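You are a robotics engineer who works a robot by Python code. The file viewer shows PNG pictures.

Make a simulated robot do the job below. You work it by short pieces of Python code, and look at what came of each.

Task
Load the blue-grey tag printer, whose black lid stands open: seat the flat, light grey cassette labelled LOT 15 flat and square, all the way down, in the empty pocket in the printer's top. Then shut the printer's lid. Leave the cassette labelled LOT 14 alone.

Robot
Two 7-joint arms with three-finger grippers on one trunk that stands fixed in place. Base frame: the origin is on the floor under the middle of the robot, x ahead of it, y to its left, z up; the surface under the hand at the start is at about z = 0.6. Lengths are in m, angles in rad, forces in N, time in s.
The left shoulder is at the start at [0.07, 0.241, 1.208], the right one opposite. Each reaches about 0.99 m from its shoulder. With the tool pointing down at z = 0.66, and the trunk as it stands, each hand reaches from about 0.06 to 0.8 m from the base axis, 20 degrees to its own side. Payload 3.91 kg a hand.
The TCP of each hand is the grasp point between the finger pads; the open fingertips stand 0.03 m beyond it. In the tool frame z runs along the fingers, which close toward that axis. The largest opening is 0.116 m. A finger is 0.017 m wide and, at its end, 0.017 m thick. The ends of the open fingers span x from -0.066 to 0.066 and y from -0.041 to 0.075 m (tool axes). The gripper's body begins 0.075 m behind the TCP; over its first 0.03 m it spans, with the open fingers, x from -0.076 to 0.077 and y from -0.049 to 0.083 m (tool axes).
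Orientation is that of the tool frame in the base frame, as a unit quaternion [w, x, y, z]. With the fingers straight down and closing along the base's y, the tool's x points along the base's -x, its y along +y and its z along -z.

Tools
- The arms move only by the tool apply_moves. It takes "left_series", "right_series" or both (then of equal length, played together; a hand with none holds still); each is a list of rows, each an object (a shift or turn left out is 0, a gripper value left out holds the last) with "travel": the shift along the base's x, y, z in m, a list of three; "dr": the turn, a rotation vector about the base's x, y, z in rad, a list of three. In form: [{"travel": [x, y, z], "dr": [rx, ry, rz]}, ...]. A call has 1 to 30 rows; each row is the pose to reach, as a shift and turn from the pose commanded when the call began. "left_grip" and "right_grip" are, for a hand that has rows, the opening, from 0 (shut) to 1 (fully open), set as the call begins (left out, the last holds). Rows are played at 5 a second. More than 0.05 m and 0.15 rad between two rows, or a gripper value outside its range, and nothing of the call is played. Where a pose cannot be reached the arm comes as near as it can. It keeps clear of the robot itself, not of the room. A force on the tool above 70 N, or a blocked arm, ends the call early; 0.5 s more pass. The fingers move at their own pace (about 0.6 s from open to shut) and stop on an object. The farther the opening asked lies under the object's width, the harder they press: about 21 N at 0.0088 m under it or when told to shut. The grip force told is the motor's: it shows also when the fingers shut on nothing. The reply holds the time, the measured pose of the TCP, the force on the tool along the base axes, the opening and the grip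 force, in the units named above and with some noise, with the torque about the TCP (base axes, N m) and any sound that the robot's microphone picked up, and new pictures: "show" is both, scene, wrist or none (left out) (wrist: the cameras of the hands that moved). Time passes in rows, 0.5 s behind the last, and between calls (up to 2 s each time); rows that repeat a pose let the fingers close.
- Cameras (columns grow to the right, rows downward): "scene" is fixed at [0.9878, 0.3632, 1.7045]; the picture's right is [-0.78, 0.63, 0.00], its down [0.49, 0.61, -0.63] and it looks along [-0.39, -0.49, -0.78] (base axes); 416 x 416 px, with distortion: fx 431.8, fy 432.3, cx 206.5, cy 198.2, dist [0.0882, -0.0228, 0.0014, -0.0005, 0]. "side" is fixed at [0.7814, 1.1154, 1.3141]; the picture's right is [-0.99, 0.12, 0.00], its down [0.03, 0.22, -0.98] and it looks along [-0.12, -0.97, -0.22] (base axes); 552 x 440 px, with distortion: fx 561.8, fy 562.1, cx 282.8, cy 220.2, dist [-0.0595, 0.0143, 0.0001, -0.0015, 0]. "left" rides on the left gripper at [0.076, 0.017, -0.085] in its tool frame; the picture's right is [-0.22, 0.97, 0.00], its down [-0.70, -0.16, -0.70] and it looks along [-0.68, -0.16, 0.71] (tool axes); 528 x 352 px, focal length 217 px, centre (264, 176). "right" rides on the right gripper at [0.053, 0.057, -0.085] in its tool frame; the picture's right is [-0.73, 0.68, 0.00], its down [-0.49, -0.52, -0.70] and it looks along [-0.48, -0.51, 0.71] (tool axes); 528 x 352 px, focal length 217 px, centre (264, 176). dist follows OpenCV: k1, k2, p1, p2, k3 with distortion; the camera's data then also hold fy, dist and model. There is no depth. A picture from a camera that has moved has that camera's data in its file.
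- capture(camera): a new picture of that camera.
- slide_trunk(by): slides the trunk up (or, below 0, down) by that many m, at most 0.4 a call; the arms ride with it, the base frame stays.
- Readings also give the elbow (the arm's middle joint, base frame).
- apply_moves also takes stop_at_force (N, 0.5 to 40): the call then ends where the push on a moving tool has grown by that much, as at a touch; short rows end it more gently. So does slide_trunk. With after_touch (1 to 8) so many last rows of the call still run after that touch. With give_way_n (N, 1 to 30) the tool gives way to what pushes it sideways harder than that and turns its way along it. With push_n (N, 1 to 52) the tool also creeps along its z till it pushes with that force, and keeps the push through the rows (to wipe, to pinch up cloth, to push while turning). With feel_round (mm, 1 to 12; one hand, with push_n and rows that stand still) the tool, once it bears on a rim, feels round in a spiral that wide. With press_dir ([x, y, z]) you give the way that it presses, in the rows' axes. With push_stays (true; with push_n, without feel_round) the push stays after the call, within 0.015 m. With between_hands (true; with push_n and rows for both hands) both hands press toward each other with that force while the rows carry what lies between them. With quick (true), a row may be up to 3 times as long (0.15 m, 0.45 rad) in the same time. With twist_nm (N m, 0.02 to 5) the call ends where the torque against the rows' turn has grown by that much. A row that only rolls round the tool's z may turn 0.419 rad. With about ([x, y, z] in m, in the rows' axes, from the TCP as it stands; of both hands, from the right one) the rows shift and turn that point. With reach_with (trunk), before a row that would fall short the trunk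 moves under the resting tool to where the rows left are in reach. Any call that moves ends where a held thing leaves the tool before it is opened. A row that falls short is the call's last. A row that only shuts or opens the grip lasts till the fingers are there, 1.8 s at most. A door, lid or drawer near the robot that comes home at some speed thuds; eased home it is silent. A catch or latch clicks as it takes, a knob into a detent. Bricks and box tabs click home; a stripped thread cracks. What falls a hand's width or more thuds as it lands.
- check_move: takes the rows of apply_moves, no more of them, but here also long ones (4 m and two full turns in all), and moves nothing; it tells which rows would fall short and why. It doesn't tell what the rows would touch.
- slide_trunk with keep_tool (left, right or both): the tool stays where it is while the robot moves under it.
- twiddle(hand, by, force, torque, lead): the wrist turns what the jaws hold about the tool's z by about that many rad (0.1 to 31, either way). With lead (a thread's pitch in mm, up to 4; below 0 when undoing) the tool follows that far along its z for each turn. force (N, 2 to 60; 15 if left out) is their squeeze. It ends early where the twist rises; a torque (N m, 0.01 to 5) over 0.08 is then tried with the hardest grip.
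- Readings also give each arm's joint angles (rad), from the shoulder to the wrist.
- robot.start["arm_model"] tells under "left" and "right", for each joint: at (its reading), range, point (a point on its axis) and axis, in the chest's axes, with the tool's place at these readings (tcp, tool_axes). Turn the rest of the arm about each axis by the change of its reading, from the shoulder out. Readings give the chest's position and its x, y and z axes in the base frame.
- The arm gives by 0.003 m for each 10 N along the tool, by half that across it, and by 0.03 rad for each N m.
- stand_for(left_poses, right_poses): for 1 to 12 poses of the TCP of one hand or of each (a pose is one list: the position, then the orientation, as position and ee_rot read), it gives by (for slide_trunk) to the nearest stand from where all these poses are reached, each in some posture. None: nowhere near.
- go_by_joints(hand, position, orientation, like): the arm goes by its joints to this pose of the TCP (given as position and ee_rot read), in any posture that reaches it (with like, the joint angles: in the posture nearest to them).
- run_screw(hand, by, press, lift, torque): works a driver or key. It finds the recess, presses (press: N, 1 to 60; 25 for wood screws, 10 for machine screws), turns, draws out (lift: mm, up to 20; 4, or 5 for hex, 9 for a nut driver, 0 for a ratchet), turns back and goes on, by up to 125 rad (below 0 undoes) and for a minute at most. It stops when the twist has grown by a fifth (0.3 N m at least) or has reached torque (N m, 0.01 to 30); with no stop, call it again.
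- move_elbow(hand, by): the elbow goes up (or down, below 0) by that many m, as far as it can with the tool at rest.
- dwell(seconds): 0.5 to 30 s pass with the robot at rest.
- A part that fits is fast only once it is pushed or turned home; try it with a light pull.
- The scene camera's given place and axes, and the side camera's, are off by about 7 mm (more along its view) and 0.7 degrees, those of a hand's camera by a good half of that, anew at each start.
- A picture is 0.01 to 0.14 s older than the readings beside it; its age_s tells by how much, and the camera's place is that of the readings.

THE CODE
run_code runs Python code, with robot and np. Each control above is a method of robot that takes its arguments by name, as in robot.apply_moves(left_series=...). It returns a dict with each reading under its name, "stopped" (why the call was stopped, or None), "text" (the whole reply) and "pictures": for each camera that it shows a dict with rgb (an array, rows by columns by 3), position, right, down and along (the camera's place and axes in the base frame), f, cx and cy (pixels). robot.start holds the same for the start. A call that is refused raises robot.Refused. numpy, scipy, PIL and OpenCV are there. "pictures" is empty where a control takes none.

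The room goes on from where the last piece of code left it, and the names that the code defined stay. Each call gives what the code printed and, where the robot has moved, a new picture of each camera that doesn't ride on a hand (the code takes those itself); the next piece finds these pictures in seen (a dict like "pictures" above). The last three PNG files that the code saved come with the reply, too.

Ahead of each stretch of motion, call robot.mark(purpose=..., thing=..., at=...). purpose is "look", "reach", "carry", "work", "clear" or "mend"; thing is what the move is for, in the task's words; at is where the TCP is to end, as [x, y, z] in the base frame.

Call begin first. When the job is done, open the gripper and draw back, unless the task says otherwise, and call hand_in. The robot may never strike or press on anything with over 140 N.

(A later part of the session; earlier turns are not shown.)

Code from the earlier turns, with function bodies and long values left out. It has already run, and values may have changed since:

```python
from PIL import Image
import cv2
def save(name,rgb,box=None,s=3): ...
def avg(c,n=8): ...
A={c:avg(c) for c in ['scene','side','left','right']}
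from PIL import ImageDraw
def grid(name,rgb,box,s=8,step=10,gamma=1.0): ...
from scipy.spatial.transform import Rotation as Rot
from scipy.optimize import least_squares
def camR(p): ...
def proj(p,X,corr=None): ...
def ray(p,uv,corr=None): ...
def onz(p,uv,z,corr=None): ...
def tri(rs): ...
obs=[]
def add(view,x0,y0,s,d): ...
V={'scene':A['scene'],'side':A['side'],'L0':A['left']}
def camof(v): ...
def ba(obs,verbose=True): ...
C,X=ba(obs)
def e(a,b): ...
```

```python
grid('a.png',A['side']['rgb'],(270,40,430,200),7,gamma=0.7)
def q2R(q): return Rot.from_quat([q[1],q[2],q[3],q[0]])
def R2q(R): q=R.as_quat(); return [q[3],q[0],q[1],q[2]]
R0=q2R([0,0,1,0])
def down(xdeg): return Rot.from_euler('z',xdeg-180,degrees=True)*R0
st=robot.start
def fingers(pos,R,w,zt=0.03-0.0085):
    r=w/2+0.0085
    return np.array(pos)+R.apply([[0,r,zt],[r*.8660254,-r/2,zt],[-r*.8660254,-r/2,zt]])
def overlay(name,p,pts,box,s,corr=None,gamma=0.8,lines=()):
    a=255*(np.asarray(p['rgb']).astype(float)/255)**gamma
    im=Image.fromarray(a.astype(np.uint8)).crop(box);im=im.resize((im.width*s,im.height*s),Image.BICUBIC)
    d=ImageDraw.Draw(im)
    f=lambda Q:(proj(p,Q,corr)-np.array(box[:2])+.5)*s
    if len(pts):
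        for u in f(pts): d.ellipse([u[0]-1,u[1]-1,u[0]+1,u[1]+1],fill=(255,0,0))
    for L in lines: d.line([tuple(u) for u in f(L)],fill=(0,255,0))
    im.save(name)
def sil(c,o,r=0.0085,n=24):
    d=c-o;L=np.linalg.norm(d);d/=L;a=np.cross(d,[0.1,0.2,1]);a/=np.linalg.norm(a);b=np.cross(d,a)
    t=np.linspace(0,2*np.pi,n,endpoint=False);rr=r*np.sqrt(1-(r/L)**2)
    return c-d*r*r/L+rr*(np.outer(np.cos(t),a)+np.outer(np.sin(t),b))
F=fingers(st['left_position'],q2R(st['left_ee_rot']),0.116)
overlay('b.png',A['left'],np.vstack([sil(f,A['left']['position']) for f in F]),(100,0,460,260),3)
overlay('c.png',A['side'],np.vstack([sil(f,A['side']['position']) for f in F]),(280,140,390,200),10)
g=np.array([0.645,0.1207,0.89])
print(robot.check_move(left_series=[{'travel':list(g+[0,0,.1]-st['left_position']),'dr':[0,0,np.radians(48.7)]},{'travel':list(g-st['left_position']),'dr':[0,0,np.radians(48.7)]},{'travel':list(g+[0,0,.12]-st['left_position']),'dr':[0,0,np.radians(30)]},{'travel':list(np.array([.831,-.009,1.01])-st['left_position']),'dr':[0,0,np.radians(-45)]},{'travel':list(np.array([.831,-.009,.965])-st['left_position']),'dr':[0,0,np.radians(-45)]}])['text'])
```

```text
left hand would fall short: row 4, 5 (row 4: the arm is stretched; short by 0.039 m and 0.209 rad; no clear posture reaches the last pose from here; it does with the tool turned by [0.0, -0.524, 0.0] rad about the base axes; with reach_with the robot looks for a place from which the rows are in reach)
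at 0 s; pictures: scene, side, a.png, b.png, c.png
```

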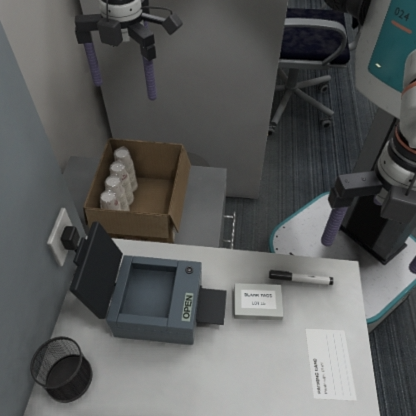

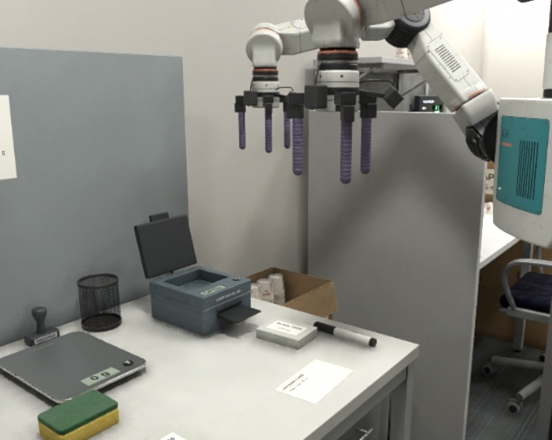

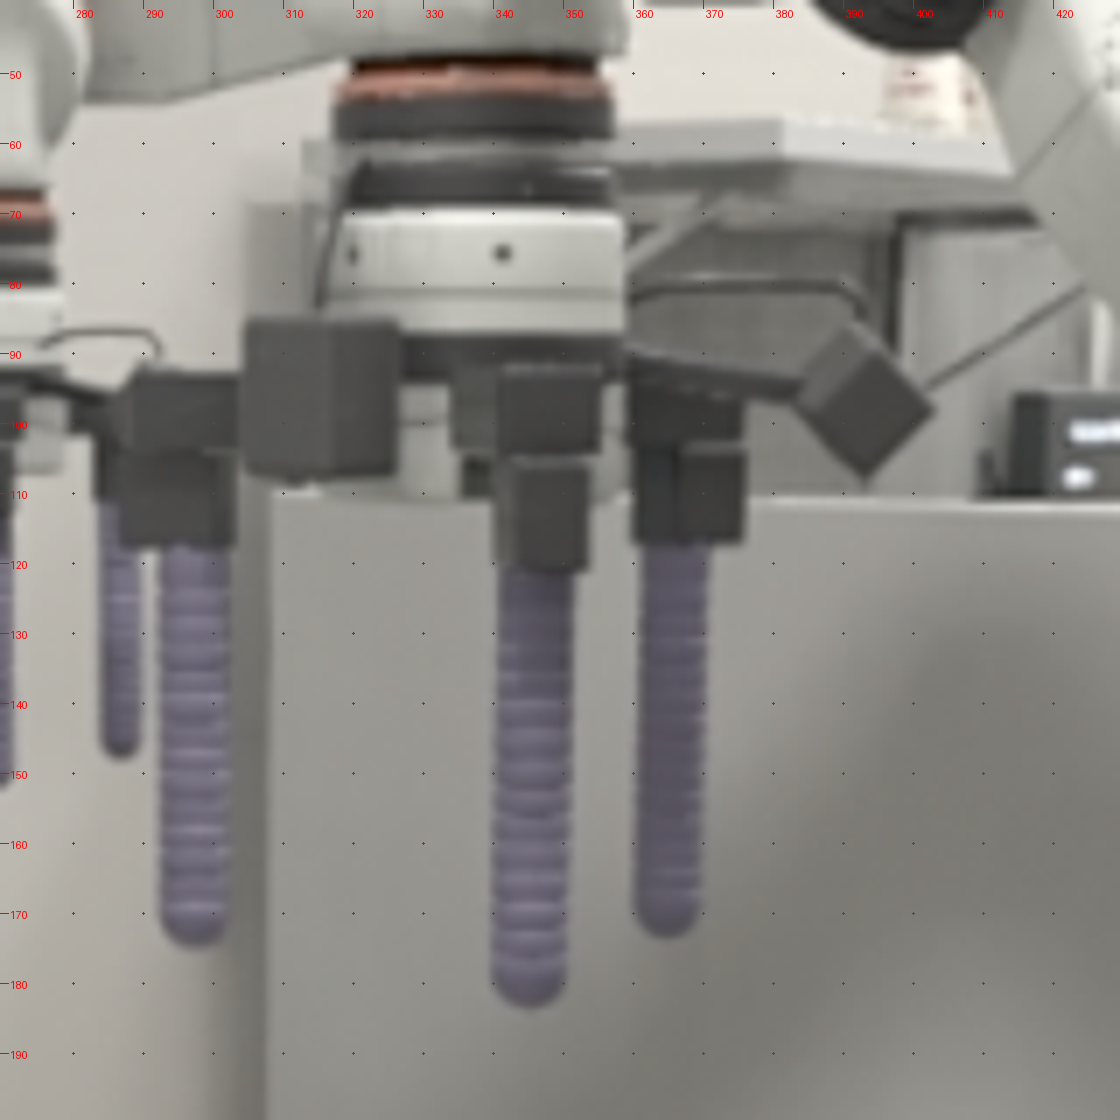

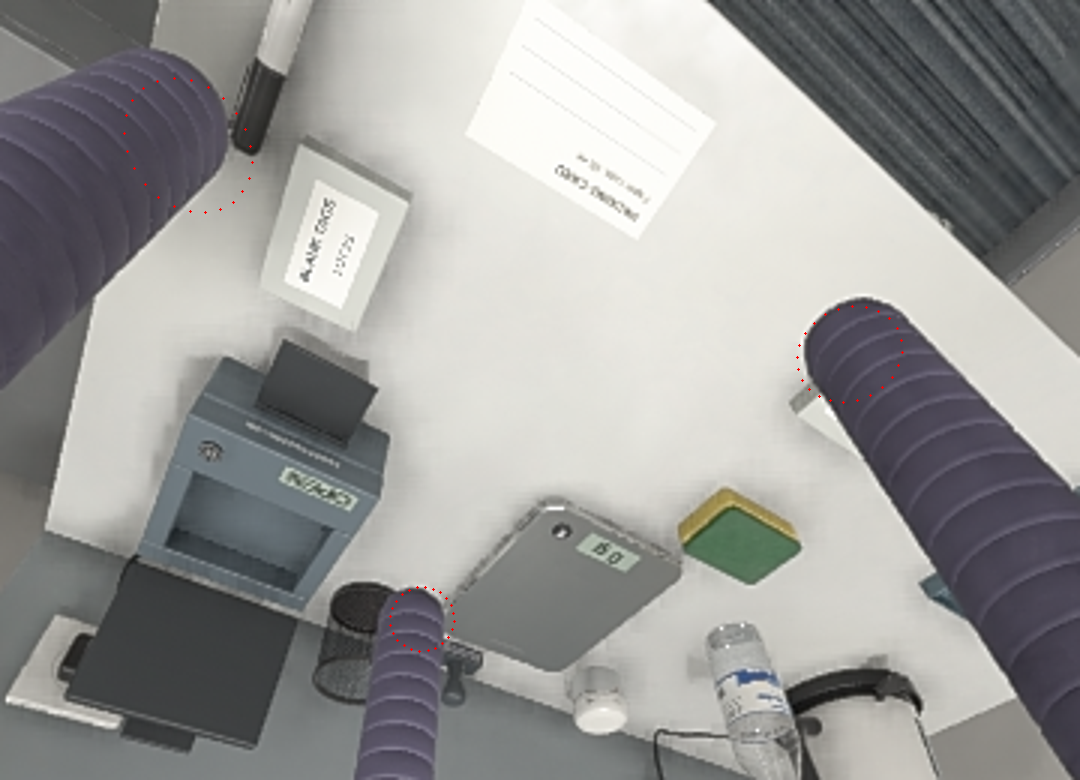

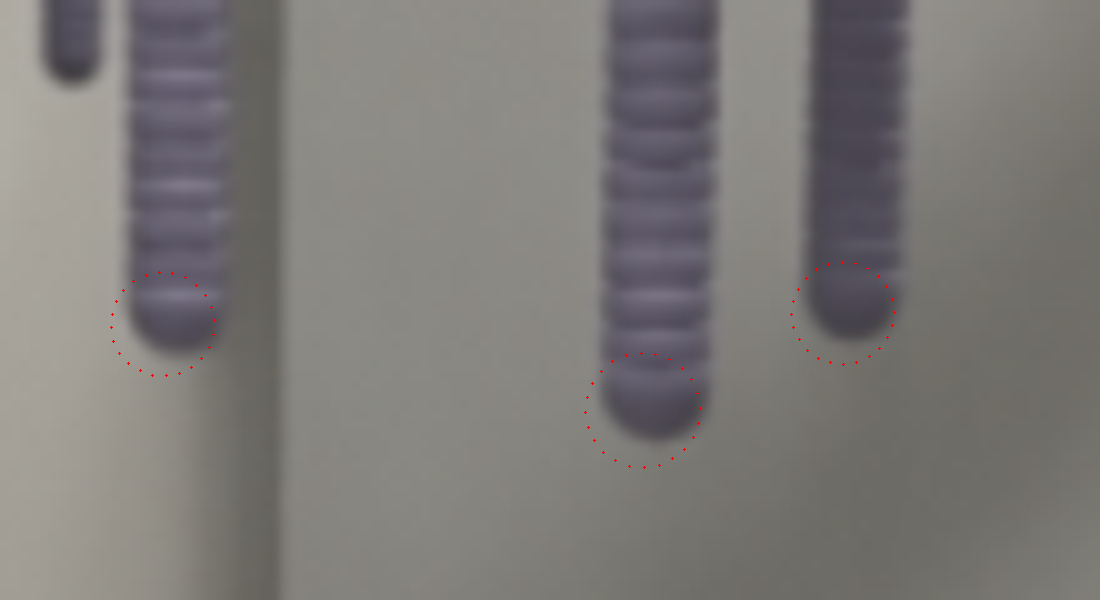

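```python
def dirv(deg): a=np.radians(deg); return np.array([np.cos(a),np.sin(a),0])
FA={1:90,2:-30,3:210}
def grip_R(free,az,tilt):
    R=down(az+FA[free])
    return Rot.from_rotvec(np.radians(tilt)*np.cross([0,0,-1],dirv(az)))*R
def pinch_off(free,r=0.0492):
    a=np.radians(FA[free]);return np.array([-r/2*np.cos(a),-r/2*np.sin(a),0.0215])
def grip_pose(P,free,az,tilt,r=0.0492):
    R=grip_R(free,az,tilt);return np.array(P)-R.apply(pinch_off(free,r)),R
AM=st['arm_model']
chest=np.array(st['chest position']);CA=np.array(st['chest axes']).T
def fk(h,q,allp=False):
    m=AM[h];R=np.eye(3);t=np.zeros(3);pts=[]
    for i in range(7):
        p=np.array(m['point'][i]);a=np.array(m['axis'][i]);a=a/np.linalg.norm(a)
        pts.append(chest+CA@(R@p+t))
        Ri=Rot.from_rotvec(a*(q[i]-m['at'][i])).as_matrix()
        t=t+R@(p-Ri@p);R=R@Ri
    P=chest+CA@(R@np.array(m['tcp'])+t);RR=Rot.from_matrix(CA@R@np.array(m['tool_axes']).T)
    return (P,RR,np.array(pts)) if allp else (P,RR)
def ik(h,P,R,q0,lim=True):
    rg=np.array(AM[h]['range'])
    def f(q):
        p,r=fk(h,q);return np.concatenate([(p-P)*100,(r*R.inv()).as_rotvec()*30,(q-q0)*.3])
    s=least_squares(f,np.clip(q0,rg[:,0]+1e-3,rg[:,1]-1e-3) if lim else q0,bounds=(rg[:,0],rg[:,1]) if lim else (-np.inf,np.inf))
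    return s.x,np.linalg.norm(s.fun[:3])/100,np.linalg.norm(s.fun[3:6])/30
def track(h,q,poses,n=8,lim=False):
    P0,R0_=fk(h,q)
    for P,R in poses:
        rv=(R*R0_.inv()).as_rotvec()
        for t in np.linspace(0,1,n+1)[1:]:
            q,ep,er=ik(h,P0+(P-P0)*t,Rot.from_rotvec(rv*t)*R0_,q,lim)
        print('  q',q.round(2),'err',round(ep,4),round(er,3),'elbow',fk(h,q,True)[2][3].round(3),'wrist',fk(h,q,True)[2][5].round(3))
        P0,R0_=P,R
    return q
cc=np.array([0.6506,0.1157,0.8675]);pc=np.array([0.8257,-0.014,0.943])
pR=np.array(st['right_position']);RR0=q2R(st['right_ee_rot'])
def rows(poses,P0,R0_): return [{'travel':[float(v) for v in P-P0],'dr':[float(v) for v in (R*R0_.inv()).as_rotvec()]} for P,R in poses]
for free,az,t in [(1,138.7,22),(3,138.7,22),(3,-41.3,30),(2,138.7,22)]:
    ps=[grip_pose(cc+[0,0,.12],free,az,t),grip_pose(cc,free,az,t),grip_pose(cc+[0,0,.11],free,az,t),grip_pose(pc+[0,0,.04],free,45,t),grip_pose(pc,free,45,t)]
    print(free,az,t)
    track('right',np.array(st['right_joint angles']),ps)
    print(robot.check_move(right_series=rows(ps,pR,RR0))['text'])
grid('a.png',A['scene']['rgb'],(60,0,200,110),7,gamma=0.6)
grid('b.png',A['side']['rgb'],(220,10,340,160),7,gamma=0.6)
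```

```text
1 138.7 22
  q [ 1.97 -0.12  0.8   0.95  2.36  1.55  2.47] err 0.0 0.0 elbow [ 0.414 -0.173  1.329] wrist [0.703 0.07  1.225]
  q [ 1.78 -0.15  0.75  0.9   2.36  1.39  2.49] err 0.0 0.0 elbow [ 0.429 -0.163  1.26 ] wrist [0.703 0.07  1.105]
  q [ 1.96 -0.12  0.79  0.95  2.36  1.53  2.48] err 0.0 0.0 elbow [ 0.416 -0.173  1.324] wrist [0.703 0.07  1.215]
  q [ 1.95 -0.08  0.47  0.77  2.61  1.05  3.96] err 0.0 0.0 elbow [ 0.422 -0.198  1.317] wrist [ 0.777 -0.063  1.221]
  q [ 1.89 -0.08  0.47  0.76  2.62  0.99  3.97] err 0.0 0.0 elbow [ 0.428 -0.197  1.296] wrist [ 0.777 -0.063  1.181]
right hand would fall short: row 4, 5 (row 4: joint 5, 7 at its end (1 is at the shoulder); short by 0.122 m and 0.873 rad; another posture of the arm reaches the last pose; with reach_with the robot looks for a place from which the rows are in reach)
3 138.7 22
  q [ 1.88 -0.05  1.01  0.95  2.08  1.61  0.46] err 0.0 0.0 elbow [ 0.426 -0.195  1.303] wrist [0.703 0.07  1.225]
  q [ 1.69 -0.08  0.97  0.9   2.07  1.45  0.47] err 0.0 0.0 elbow [ 0.436 -0.185  1.234] wrist [0.703 0.07  1.105]
  q [ 1.86 -0.05  1.01  0.95  2.08  1.59  0.46] err 0.0 0.0 elbow [ 0.427 -0.195  1.298] wrist [0.703 0.07  1.215]
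  q [1.87 0.03 0.79 0.77 2.18 1.12 1.98] err 0.0 0.0 elbow [ 0.43  -0.23   1.295] wrist [ 0.777 -0.063  1.221]
  q [1.81 0.03 0.79 0.76 2.17 1.06 2.  ] err 0.0 0.0 elbow [ 0.435 -0.229  1.275] wrist [ 0.777 -0.063  1.181]
every row is in reach
3 -41.3 30
  q [ 2.35 -0.55  0.45  1.23  2.21  1.16  4.06] err 0.0 0.0 elbow [ 0.31  -0.035  1.403] wrist [0.574 0.183 1.213]
  q [ 2.11 -0.63  0.33  1.18  2.18  1.02  4.23] err 0.0 0.0 elbow [ 0.337 -0.015  1.333] wrist [0.574 0.183 1.093]
  q [ 2.33 -0.56  0.45  1.23  2.21  1.15  4.08] err 0.0 0.0 elbow [ 0.312 -0.033  1.398] wrist [0.574 0.183 1.203]
  q [1.89 0.17 0.88 0.98 2.11 0.89 2.12] err 0.0 0.0 elbow [ 0.426 -0.278  1.305] wrist [ 0.754 -0.086  1.209]
  q [1.83 0.16 0.87 0.97 2.11 0.83 2.14] err 0.0 0.0 elbow [ 0.431 -0.276  1.284] wrist [ 0.754 -0.086  1.169]
right hand would fall short: row 1, 2, 3, 4 (row 1: joint 5, 7 at its end (1 is at the shoulder); short by 0.297 m and 0.384 rad; another posture of the arm reaches the last pose; with reach_with the robot looks for a place from which the rows are in reach)
2 138.7 22
  q [ 2.09 -0.28  0.45  0.95  2.81  1.52  4.38] err 0.0 0.0 elbow [ 0.389 -0.124  1.356] wrist [0.703 0.07  1.225]
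  q [ 1.88 -0.3   0.4   0.9   2.82  1.35  4.41] err 0.0 0.0 elbow [ 0.411 -0.118  1.286] wrist [0.703 0.07  1.105]
  q [ 2.07 -0.28  0.44  0.95  2.81  1.5   4.39] err 0.0 0.0 elbow [ 0.392 -0.124  1.352] wrist [0.703 0.07  1.215]
  q [ 2.   -0.26  0.02  0.77  3.22  1.06  5.82] err 0.0 0.0 elbow [ 0.409 -0.145  1.326] wrist [ 0.777 -0.063  1.221]
  q [ 1.94 -0.26  0.02  0.76  3.23  1.    5.82] err 0.0 0.0 elbow [ 0.415 -0.145  1.306] wrist [ 0.777 -0.063  1.181]
right hand would fall short: row 1, 2, 3, 4, 5 (row 1: joint 5, 7 at its end (1 is at the shoulder); short by 0.33 m and 0.942 rad; another posture of the arm reaches the last pose; with reach_with the robot looks for a place from which the rows are in reach)
at 0 s; pictures: scene, side, a.png, b.png
```

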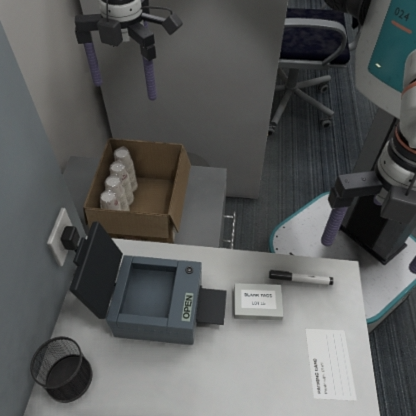

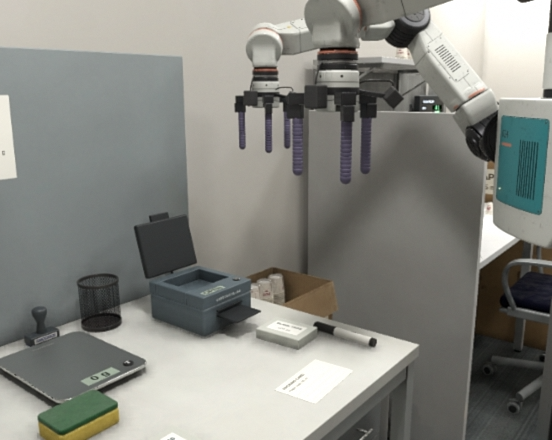

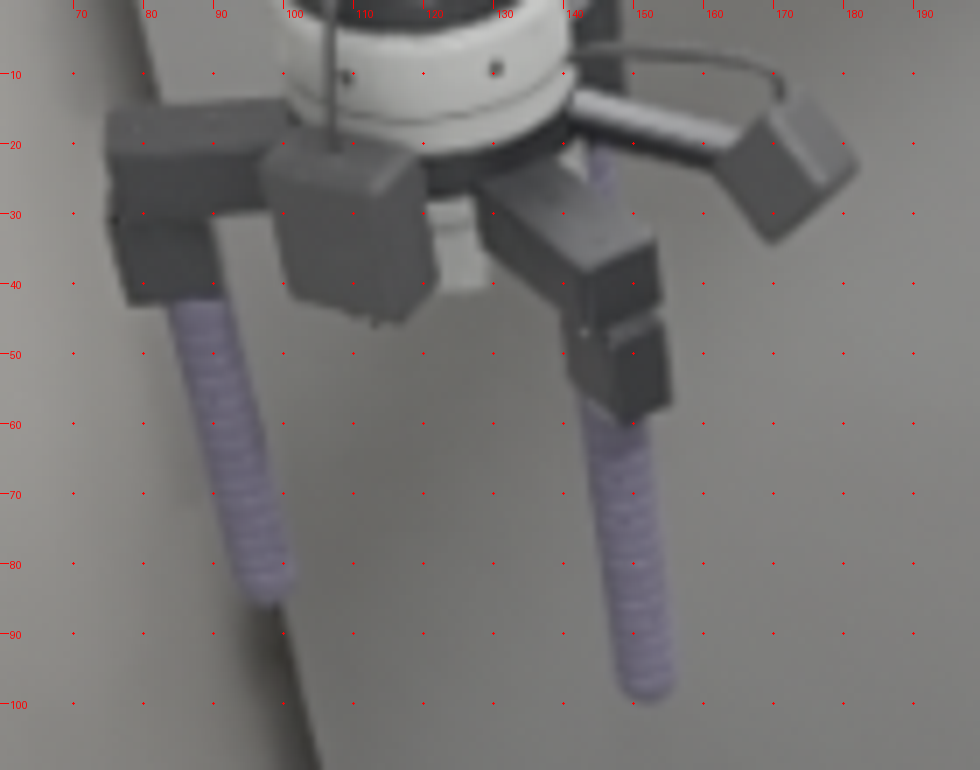

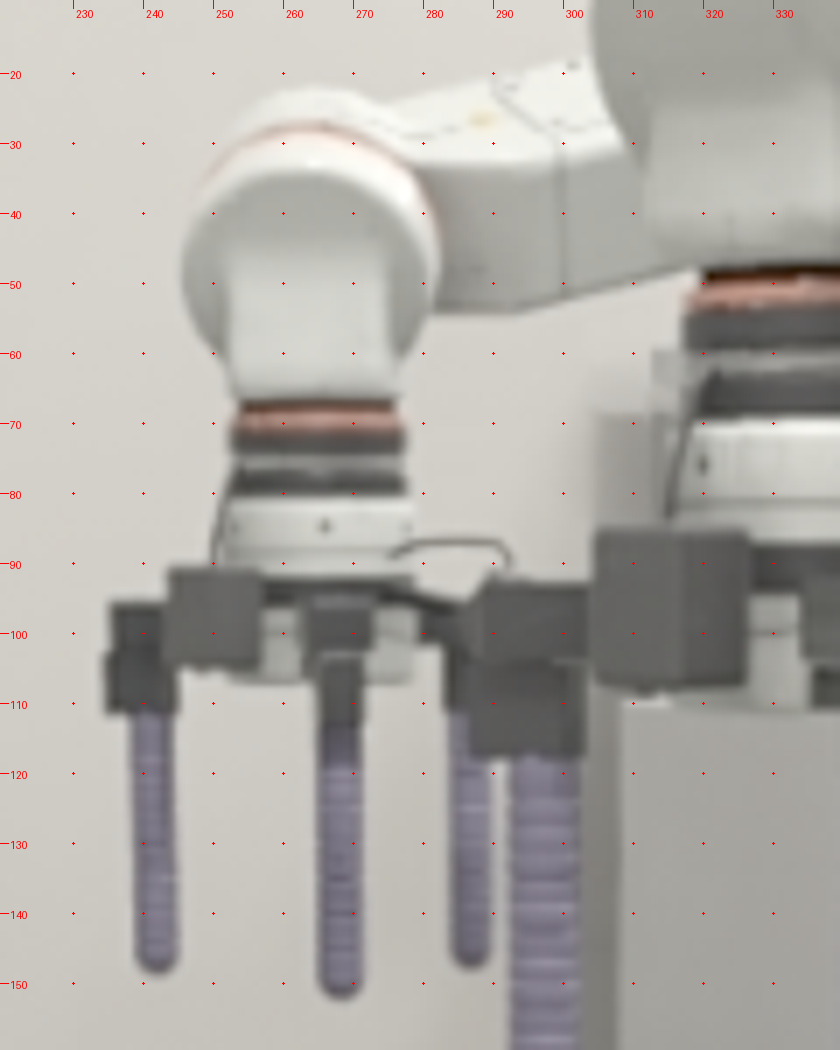

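```python
pL=np.array(st['left_position']);RL0=q2R(st['left_ee_rot'])
for free,az,t in [(1,138.7,36),(1,138.7,40),(1,138.7,45)]:
    ps=[grip_pose(cc+[0,0,.12],free,az,t),grip_pose(cc,free,az,t),grip_pose(cc+[0,0,.11],free,az,t),grip_pose(pc+[0,0,.04],free,45,t),grip_pose(pc,free,45,t),grip_pose(pc+[0,0,.05],free,45,t),grip_pose([.86,-.05,1.08],1,-45,50,.039),grip_pose([.897,-.085,1.055],1,-45,50,.039),grip_pose([.789,.023,.946],1,-45,50,.039)]
    print(free,az,t)
    track('left',np.array(st['left_joint angles']),ps)
    print(robot.check_move(left_series=rows(ps,pL,RL0))['text'])
```

```text
1 138.7 36
  q [ 2.06 -0.26  0.16  0.94  0.44 -2.08  1.91] err 0.0 0.0 elbow [0.399 0.143 1.348] wrist [0.744 0.033 1.201]
  q [ 1.85 -0.27  0.12  0.86  0.33 -1.9   1.85] err 0.0 0.0 elbow [0.42  0.138 1.273] wrist [0.745 0.033 1.081]
  q [ 2.05 -0.26  0.16  0.94  0.43 -2.06  1.9 ] err 0.0 0.0 elbow [0.401 0.142 1.343] wrist [0.745 0.033 1.191]
  q [ 1.85 -0.43  0.23  0.52 -0.37 -1.41  0.34] err 0.0 0.0 elbow [0.399 0.08  1.268] wrist [ 0.737 -0.102  1.197]
  q [ 1.77 -0.44  0.21  0.49 -0.4  -1.37  0.35] err 0.0 0.0 elbow [0.401 0.078 1.244] wrist [ 0.737 -0.102  1.157]
  q [ 1.86 -0.43  0.24  0.52 -0.36 -1.42  0.33] err 0.0 0.0 elbow [0.398 0.081 1.273] wrist [ 0.737 -0.102  1.207]
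  q [ 1.88  0.25  1.11  1.06 -0.84 -0.62 -1.57] err 0.0 0.0 elbow [0.422 0.304 1.306] wrist [0.735 0.075 1.253]
  q [ 1.74  0.08  1.19  0.74 -0.77 -0.7  -1.69] err 0.0 0.0 elbow [0.437 0.239 1.26 ] wrist [0.772 0.04  1.228]
  q [ 1.93  0.42  0.8   1.46 -1.09 -0.18 -1.51] err 0.0 0.0 elbow [0.403 0.369 1.308] wrist [0.664 0.148 1.119]
every row is in reach
1 138.7 40
  q [ 2.   -0.28  0.13  0.84  0.53 -2.24  1.99] err 0.0 0.0 elbow [0.405 0.136 1.326] wrist [0.755 0.023 1.192]
  q [ 1.77 -0.29  0.09  0.74  0.41 -2.07  1.93] err 0.0 0.0 elbow [0.423 0.133 1.246] wrist [0.756 0.023 1.072]
  q [ 1.98 -0.28  0.13  0.84  0.51 -2.22  1.98] err 0.0 0.0 elbow [0.407 0.135 1.321] wrist [0.756 0.023 1.182]
  q [ 1.87 -0.47  0.17  0.58 -0.38 -1.37  0.38] err 0.0 0.0 elbow [0.392 0.07  1.275] wrist [ 0.727 -0.113  1.188]
  q [ 1.8  -0.47  0.14  0.55 -0.41 -1.33  0.39] err 0.0 0.0 elbow [0.395 0.068 1.25 ] wrist [ 0.727 -0.113  1.148]
  q [ 1.89 -0.46  0.17  0.58 -0.37 -1.38  0.37] err 0.0 0.0 elbow [0.391 0.07  1.28 ] wrist [ 0.727 -0.113  1.198]
  q [ 1.88  0.25  1.1   1.06 -0.83 -0.61 -1.57] err 0.0 0.0 elbow [0.422 0.303 1.306] wrist [0.735 0.075 1.253]
  q [ 1.74  0.08  1.19  0.74 -0.77 -0.7  -1.69] err 0.0 0.0 elbow [0.437 0.239 1.26 ] wrist [0.772 0.04  1.228]
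  q [ 1.93  0.41  0.8   1.46 -1.08 -0.18 -1.51] err 0.0 0.0 elbow [0.403 0.369 1.309] wrist [0.664 0.148 1.119]
every row is in reach
1 138.7 45
  q [ 1.91 -0.3   0.09  0.7   0.68 -2.48  2.14] err 0.0001 0.0 elbow [0.412 0.128 1.294] wrist [0.768 0.012 1.179]
  q [ 1.65 -0.31  0.05  0.53  0.55 -2.34  2.07] err 0.0 0.0 elbow [0.423 0.127 1.202] wrist [0.768 0.012 1.059]
  q [ 1.89 -0.3   0.09  0.69  0.66 -2.46  2.13] err 0.0 0.0 elbow [0.414 0.127 1.288] wrist [0.769 0.012 1.169]
  q [ 1.89 -0.54  0.03  0.63 -0.34 -1.31  0.41] err 0.0 0.0 elbow [0.381 0.051 1.277] wrist [ 0.715 -0.125  1.175]
  q [ 1.81 -0.54 -0.    0.6  -0.37 -1.28  0.43] err 0.0 0.0 elbow [0.385 0.051 1.252] wrist [ 0.715 -0.125  1.135]
  q [ 1.91 -0.53  0.04  0.63 -0.33 -1.32  0.4 ] err 0.0 0.0 elbow [0.38  0.052 1.283] wrist [ 0.715 -0.125  1.185]
  q [ 1.89  0.24  1.08  1.06 -0.81 -0.6  -1.58] err 0.0 0.0 elbow [0.421 0.302 1.31 ] wrist [0.735 0.075 1.253]
  q [ 1.75  0.07  1.17  0.74 -0.74 -0.69 -1.7 ] err 0.0 0.0 elbow [0.437 0.238 1.262] wrist [0.772 0.04  1.228]
  q [ 1.94  0.41  0.78  1.46 -1.04 -0.17 -1.55] err 0.0 0.0 elbow [0.403 0.367 1.312] wrist [0.664 0.148 1.119]
every row is in reach
at 0 s; pictures: scene, side
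```

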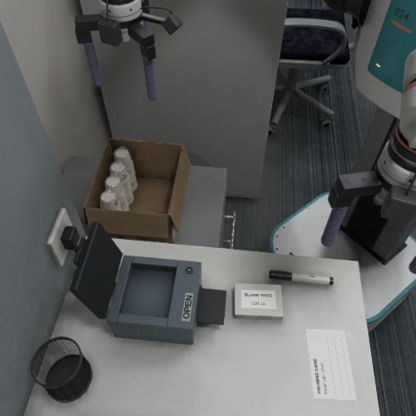

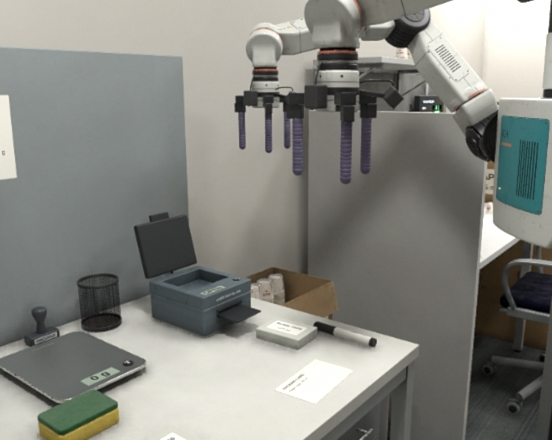

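```python
cmd={'P':pL.copy(),'R':RL0}
LOG=[]
def show(r):
    print('t',r['time'],'stopped',r['stopped'])
    P=np.array(r['left_position']);R=q2R(r['left_ee_rot'])
    print('pos',P,'err',P-cmd['P'],'roterr',(R*cmd['R'].inv()).as_rotvec())
    print('F',r['left_contact_force'],'M',r['left_moment'],'w',r['left_gripper_width'],'gf',r['left_grasp_force'],'q',r['left_joint angles'],'chest',r['chest position'])
    for l in r['text'].splitlines():
        if not l.startswith(('left_','right_','time','chest','trunk')): print('>>',l)
def play(poses,grip=None,**kw):
    a=dict(left_series=rows(poses,cmd['P'],cmd['R']),**kw)
    if grip is not None: a['left_grip']=float(grip)
    r=robot.apply_moves(**a);LOG.append(r)
    if r['stopped'] is None: cmd['P'],cmd['R']=np.array(poses[-1][0]),poses[-1][1]
    else: cmd['P'],cmd['R']=np.array(r['left_position']),q2R(r['left_ee_rot'])
    show(r);return r
def ease(n,k=0.7):
    t=np.linspace(0,1,n+1)[1:];return (1-k)*t+k*(0.5-0.5*np.cos(np.pi*t))
def line(P,R,n,k=0.7):
    rv=(R*cmd['R'].inv()).as_rotvec()
    return [(cmd['P']+(P-cmd['P'])*t,Rot.from_rotvec(rv*t)*cmd['R']) for t in ease(n,k)]
TILT=36
P1,R1=grip_pose(cc+[0,0,.075],1,138.7,TILT)
ps=line(P1,R1,12)
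print(P1,robot.check_move(left_series=rows(ps,cmd['P'],cmd['R']))['text'])
robot.mark(purpose='reach',thing='cassette labelled LOT 15',at=[float(v) for v in grip_pose(cc,1,138.7,TILT)[0]])
r1=play(ps,grip=0.9)
B={c:avg(c,6) for c in ['left','side','scene']}
save('a.png',B['left']['rgb'],None,2.5)
```

```text
[0.6451 0.1205 0.9744] every row is in reach
t 3.6 stopped None
pos [0.6449 0.1212 0.9754] err [-0.0002  0.0007  0.001 ] roterr [ 0.0038  0.0023 -0.005 ]
F [0.2, 0.6, 0.8] M [-0.03, 0.0, -0.05] w 0.1041 gf 0.0 q [2.018, -0.234, 0.199, 0.981, 0.333, -1.981, 1.899] chest [0.005, -0.0005, 1.2086]
>> left joints allow a turn about the tool's z of: [5.76, -1.047]
at 4 s; pictures: scene, side, a.png
```

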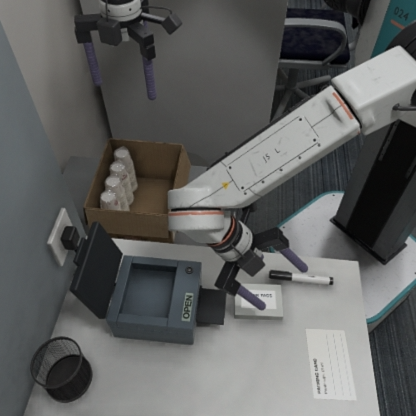

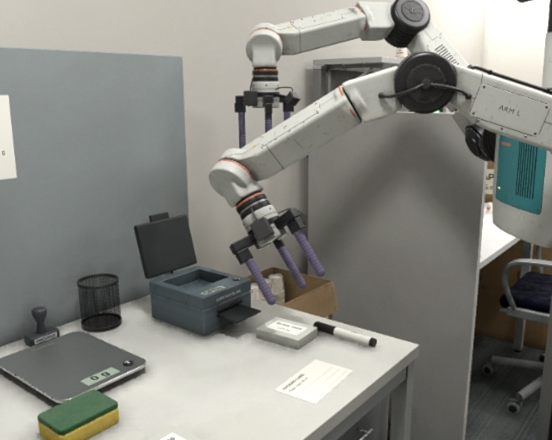

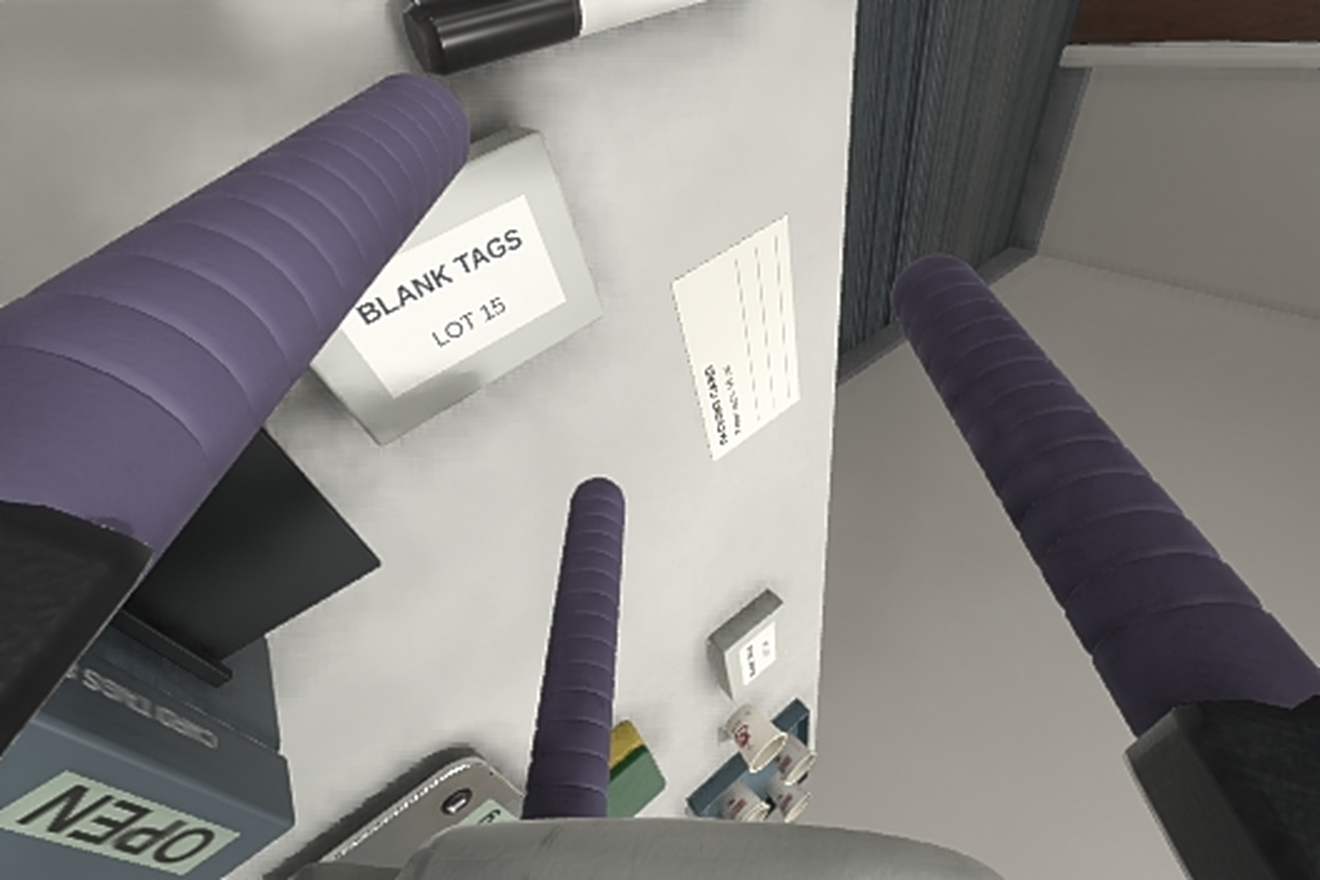

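```python
from scipy.ndimage import map_coordinates
def rays(p,uv,corr=None):
    K=np.array([[p['f'],0,p['cx']],[0,p.get('fy',p['f']),p['cy']],[0,0,1]])
    n=cv2.undistortPoints(np.array(uv,float).reshape(-1,1,2),K,np.array(p.get('dist',np.zeros(5)),float))[:,0]
    d=np.c_[n,np.ones(len(n))];o=np.zeros(3)
    if corr is not None: d=Rot.from_rotvec(corr[3:6]).inv().apply(d);o=corr[:3]
    R=camR(p);d=d@R
    return np.array(p['position'])+R.T@o,d/np.linalg.norm(d,axis=1)[:,None]
def capsdist(o,d,c,ax,L=0.09):
    # distance from rays to the segment c .. c-ax*L
    w=c-o;b=d@ax
    s=np.clip((w@ax-b*(d@w))/(1-b*b),0,L)
    Q=c-np.outer(s,ax)-o
    return np.linalg.norm(np.cross(Q,d),axis=1)
def toolcam(p,r):
    R=q2R(r['left_ee_rot']);q=dict(p)
    q['position']=R.inv().apply(np.array(p['position'])-r['left_position'])
    for k in ['right','down','along']: q[k]=R.inv().apply(p[k])
    return q
for i in range(3):
    rr=robot.capture(camera='left');print([k for k in rr.keys()]); print(rr['pictures']['left']['position'],rr['pictures']['left']['along'],rr.get('left_position'),rr.get('left_ee_rot'))
T0=toolcam(A['left'],st);T1=toolcam(B['left'],r1)
for T in (T0,T1): print(T['position'],T['right'],T['down'],T['along'])
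def purple_edges(rgb):
    a=np.asarray(rgb).astype(np.float32)
    g=cv2.GaussianBlur(a,(0,0),0.8)
    m=((g[...,2]-g[...,1])/(g.sum(2)/3+10)>0.12).astype(np.uint8)
    m=cv2.morphologyEx(m,cv2.MORPH_OPEN,np.ones((5,5),np.uint8))
    return m
Image.fromarray(np.vstack([purple_edges(A['left']['rgb']),purple_edges(B['left']['rgb'])])*255).save('c.png')
grid('a.png',B['left']['rgb'],(115,40,330,240),6)
grid('b.png',B['side']['rgb'],(235,240,345,355),10)
```

```text
['stopped', 'text', 'taken', 'pictures']
[0.6213 0.0387 1.0553] [ 0.231   0.7072 -0.6682] None None
['stopped', 'text', 'taken', 'pictures']
[0.6213 0.0387 1.0553] [ 0.231   0.7072 -0.6682] None None
['stopped', 'text', 'taken', 'pictures']
[0.6213 0.0387 1.0553] [ 0.231   0.7072 -0.6682] None None
[ 0.0739  0.016  -0.0865] [-0.2226  0.9749 -0.0025] [-0.6968 -0.161  -0.699 ] [-0.6818 -0.1538  0.7151]
[ 0.0773  0.0174 -0.0865] [-0.2246  0.9745 -0.0012] [-0.6966 -0.1613 -0.6991] [-0.6814 -0.1563  0.715 ]
at 4 s; pictures: c.png, a.png, b.png
```

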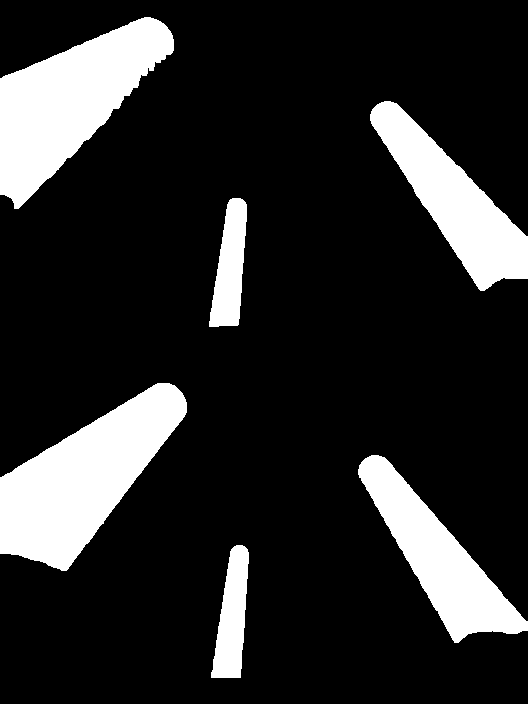

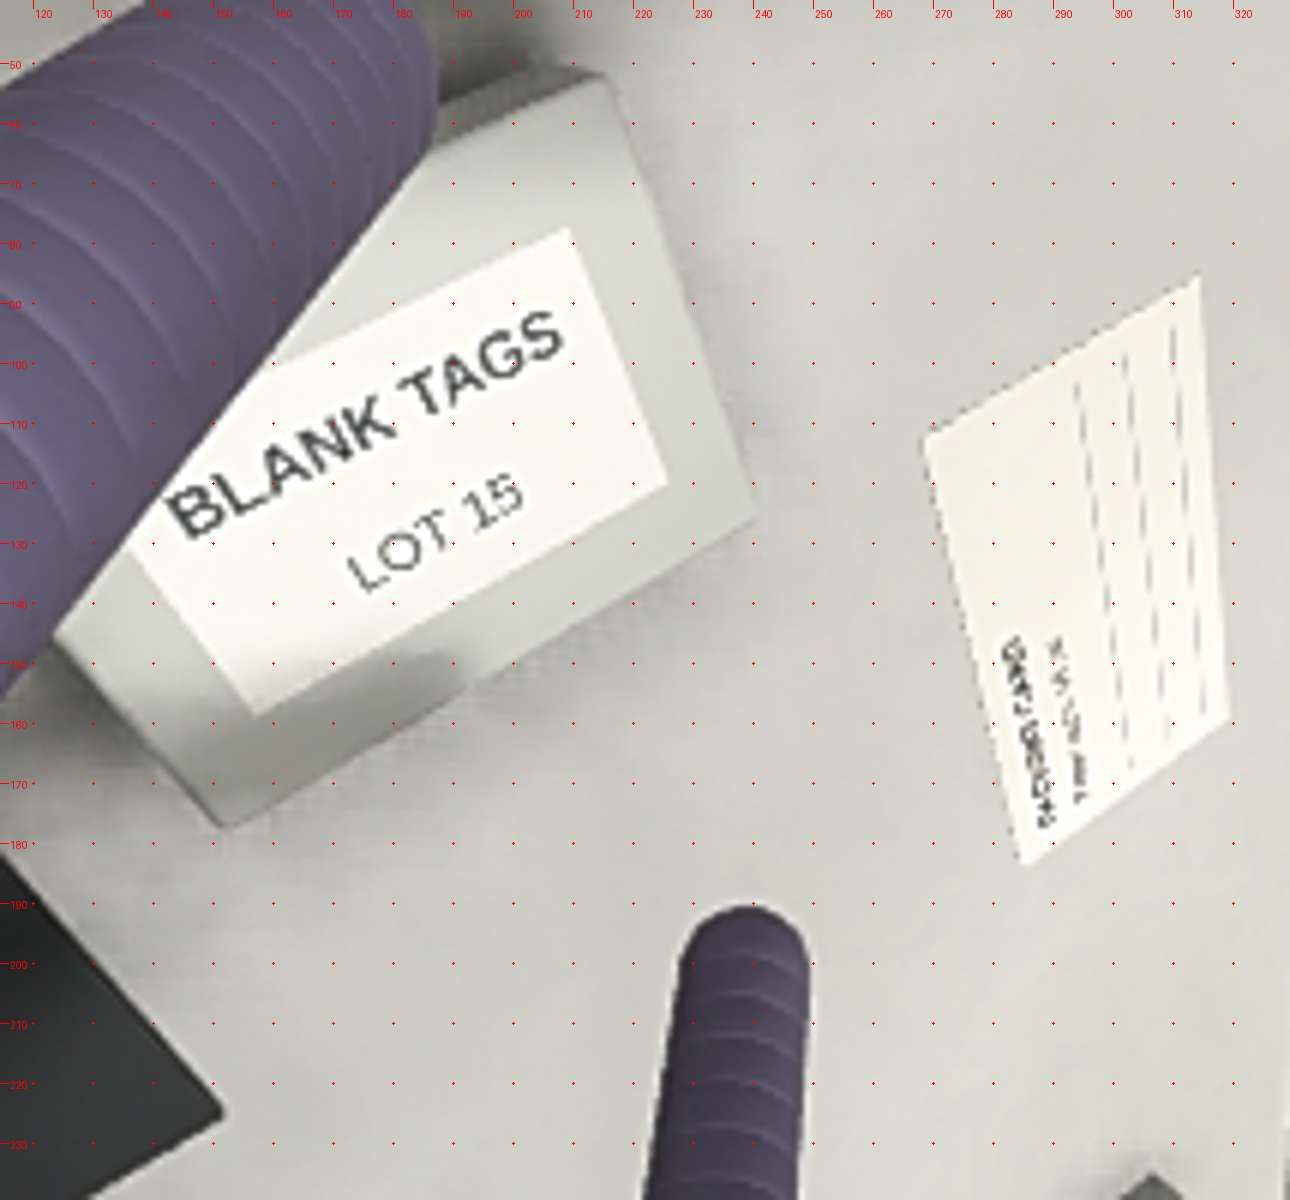

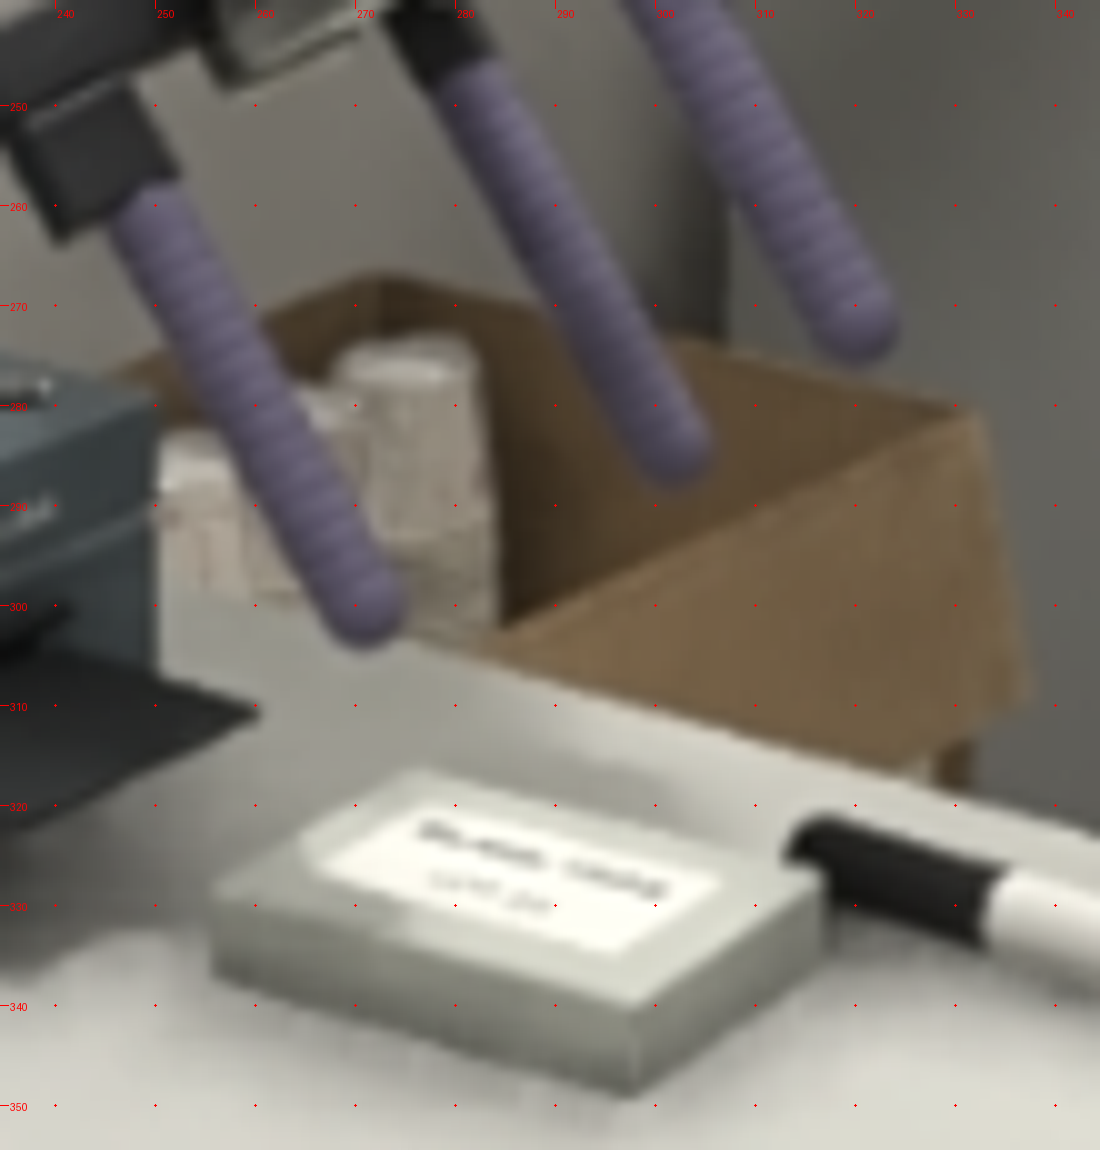

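```python
TN=dict(T1);TN['position']=np.array([0.076,0.0173,-0.085]);TN['right']=np.array([-0.2226,0.9749,0]);TN['down']=np.array([-0.6968,-0.1591,-0.6993]);TN['along']=np.array([-0.6818,-0.1557,0.7148])
def fedges(rgb,w,corr=None):
    m=purple_edges(rgb);cs,_=cv2.findContours(m,cv2.RETR_EXTERNAL,cv2.CHAIN_APPROX_NONE)
    G=np.asarray(rgb).astype(float).mean(2);out=[]
    Fs=fingers([0,0,0],Rot.identity(),w)
    for c in cs:
        c=c[:,0].astype(float)
        if len(c)<100: continue
        t=np.roll(c,-4,0)-np.roll(c,4,0);n=np.c_[t[:,1],-t[:,0]];n/=np.linalg.norm(n,axis=1)[:,None]+1e-9
        if map_coordinates(m.astype(float),(c+3*n).T[::-1],order=1).mean()>.5:n=-n
        s=np.arange(-3,3.01,.1);pts=[]
        for p,nn in zip(c[::2],n[::2]):
            if p[0]<4 or p[0]>523 or p[1]<4: continue
            pr=map_coordinates(G,(p+np.outer(s,nn)).T[::-1],order=1)
            lo,hi=pr[:8].mean(),pr[-8:].mean()
            if hi-lo<35: continue
            k=np.argmax(pr>(lo+hi)/2);pts.append(p+nn*(s[k]-.05))
        if len(pts)<10: continue
        pts=np.array(pts);o,d=rays(TN,pts,corr)
        D=np.array([capsdist(o,d,f,np.array([0,0,1.]),0.07) for f in Fs]);i=np.argmin(np.median(D,1))
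        ok=abs(D[i]-.0085)<(0.005 if corr is None else 0.002)
        out.append((i,pts[ok]))
    return out
FE=[(0.116,fedges(A['left']['rgb'],.116)),(0.1043,fedges(B['left']['rgb'],.1043))]
def fres(corr,rad,zt=0.0215,dr=0):
    r=[]
    for w,E in FE:
        Fs=fingers([0,0,0],Rot.identity(),w+2*dr,zt)
        for i,pts in E:
            o,d=rays(TN,pts,corr);r.append((capsdist(o,d,Fs[i],np.array([0,0,1.]))-rad)/0.0002)
    return np.concatenate(r)
s=least_squares(lambda x:fres(x[:6],x[6]),[0]*6+[.0085],loss='cauchy',x_scale=.001);print(s.x,np.median(abs(s.fun))*.2)
s2=least_squares(lambda x:fres(x[:6],x[6],dr=x[7]),list(s.x)+[0],loss='cauchy',x_scale=.001);print(s2.x,np.median(abs(s2.fun))*.2)
print(robot.check_move(left_series=[{'travel':[0,0,0]}]))
grid('a.png',B['left']['rgb'],(0,220,170,352),6,gamma=.7)
grid('b.png',B['scene']['rgb'],(220,240,320,330),10)
grid('c.png',A['scene']['rgb'],(310,180,416,290),8)
```

```text
[ 0.001   0.0031  0.0058 -0.0007 -0.0015  0.0067  0.0083] 0.09531282948026937
[ 0.0008  0.0023  0.01   -0.0008 -0.0025  0.0067  0.008  -0.0022] 0.07123584176934802
{'stopped': None, 'text': 'every row is in reach', 'every row is in reach': '', 'pictures': {}}
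at 4 s; pictures: scene, side, a.png, b.png, c.png
```

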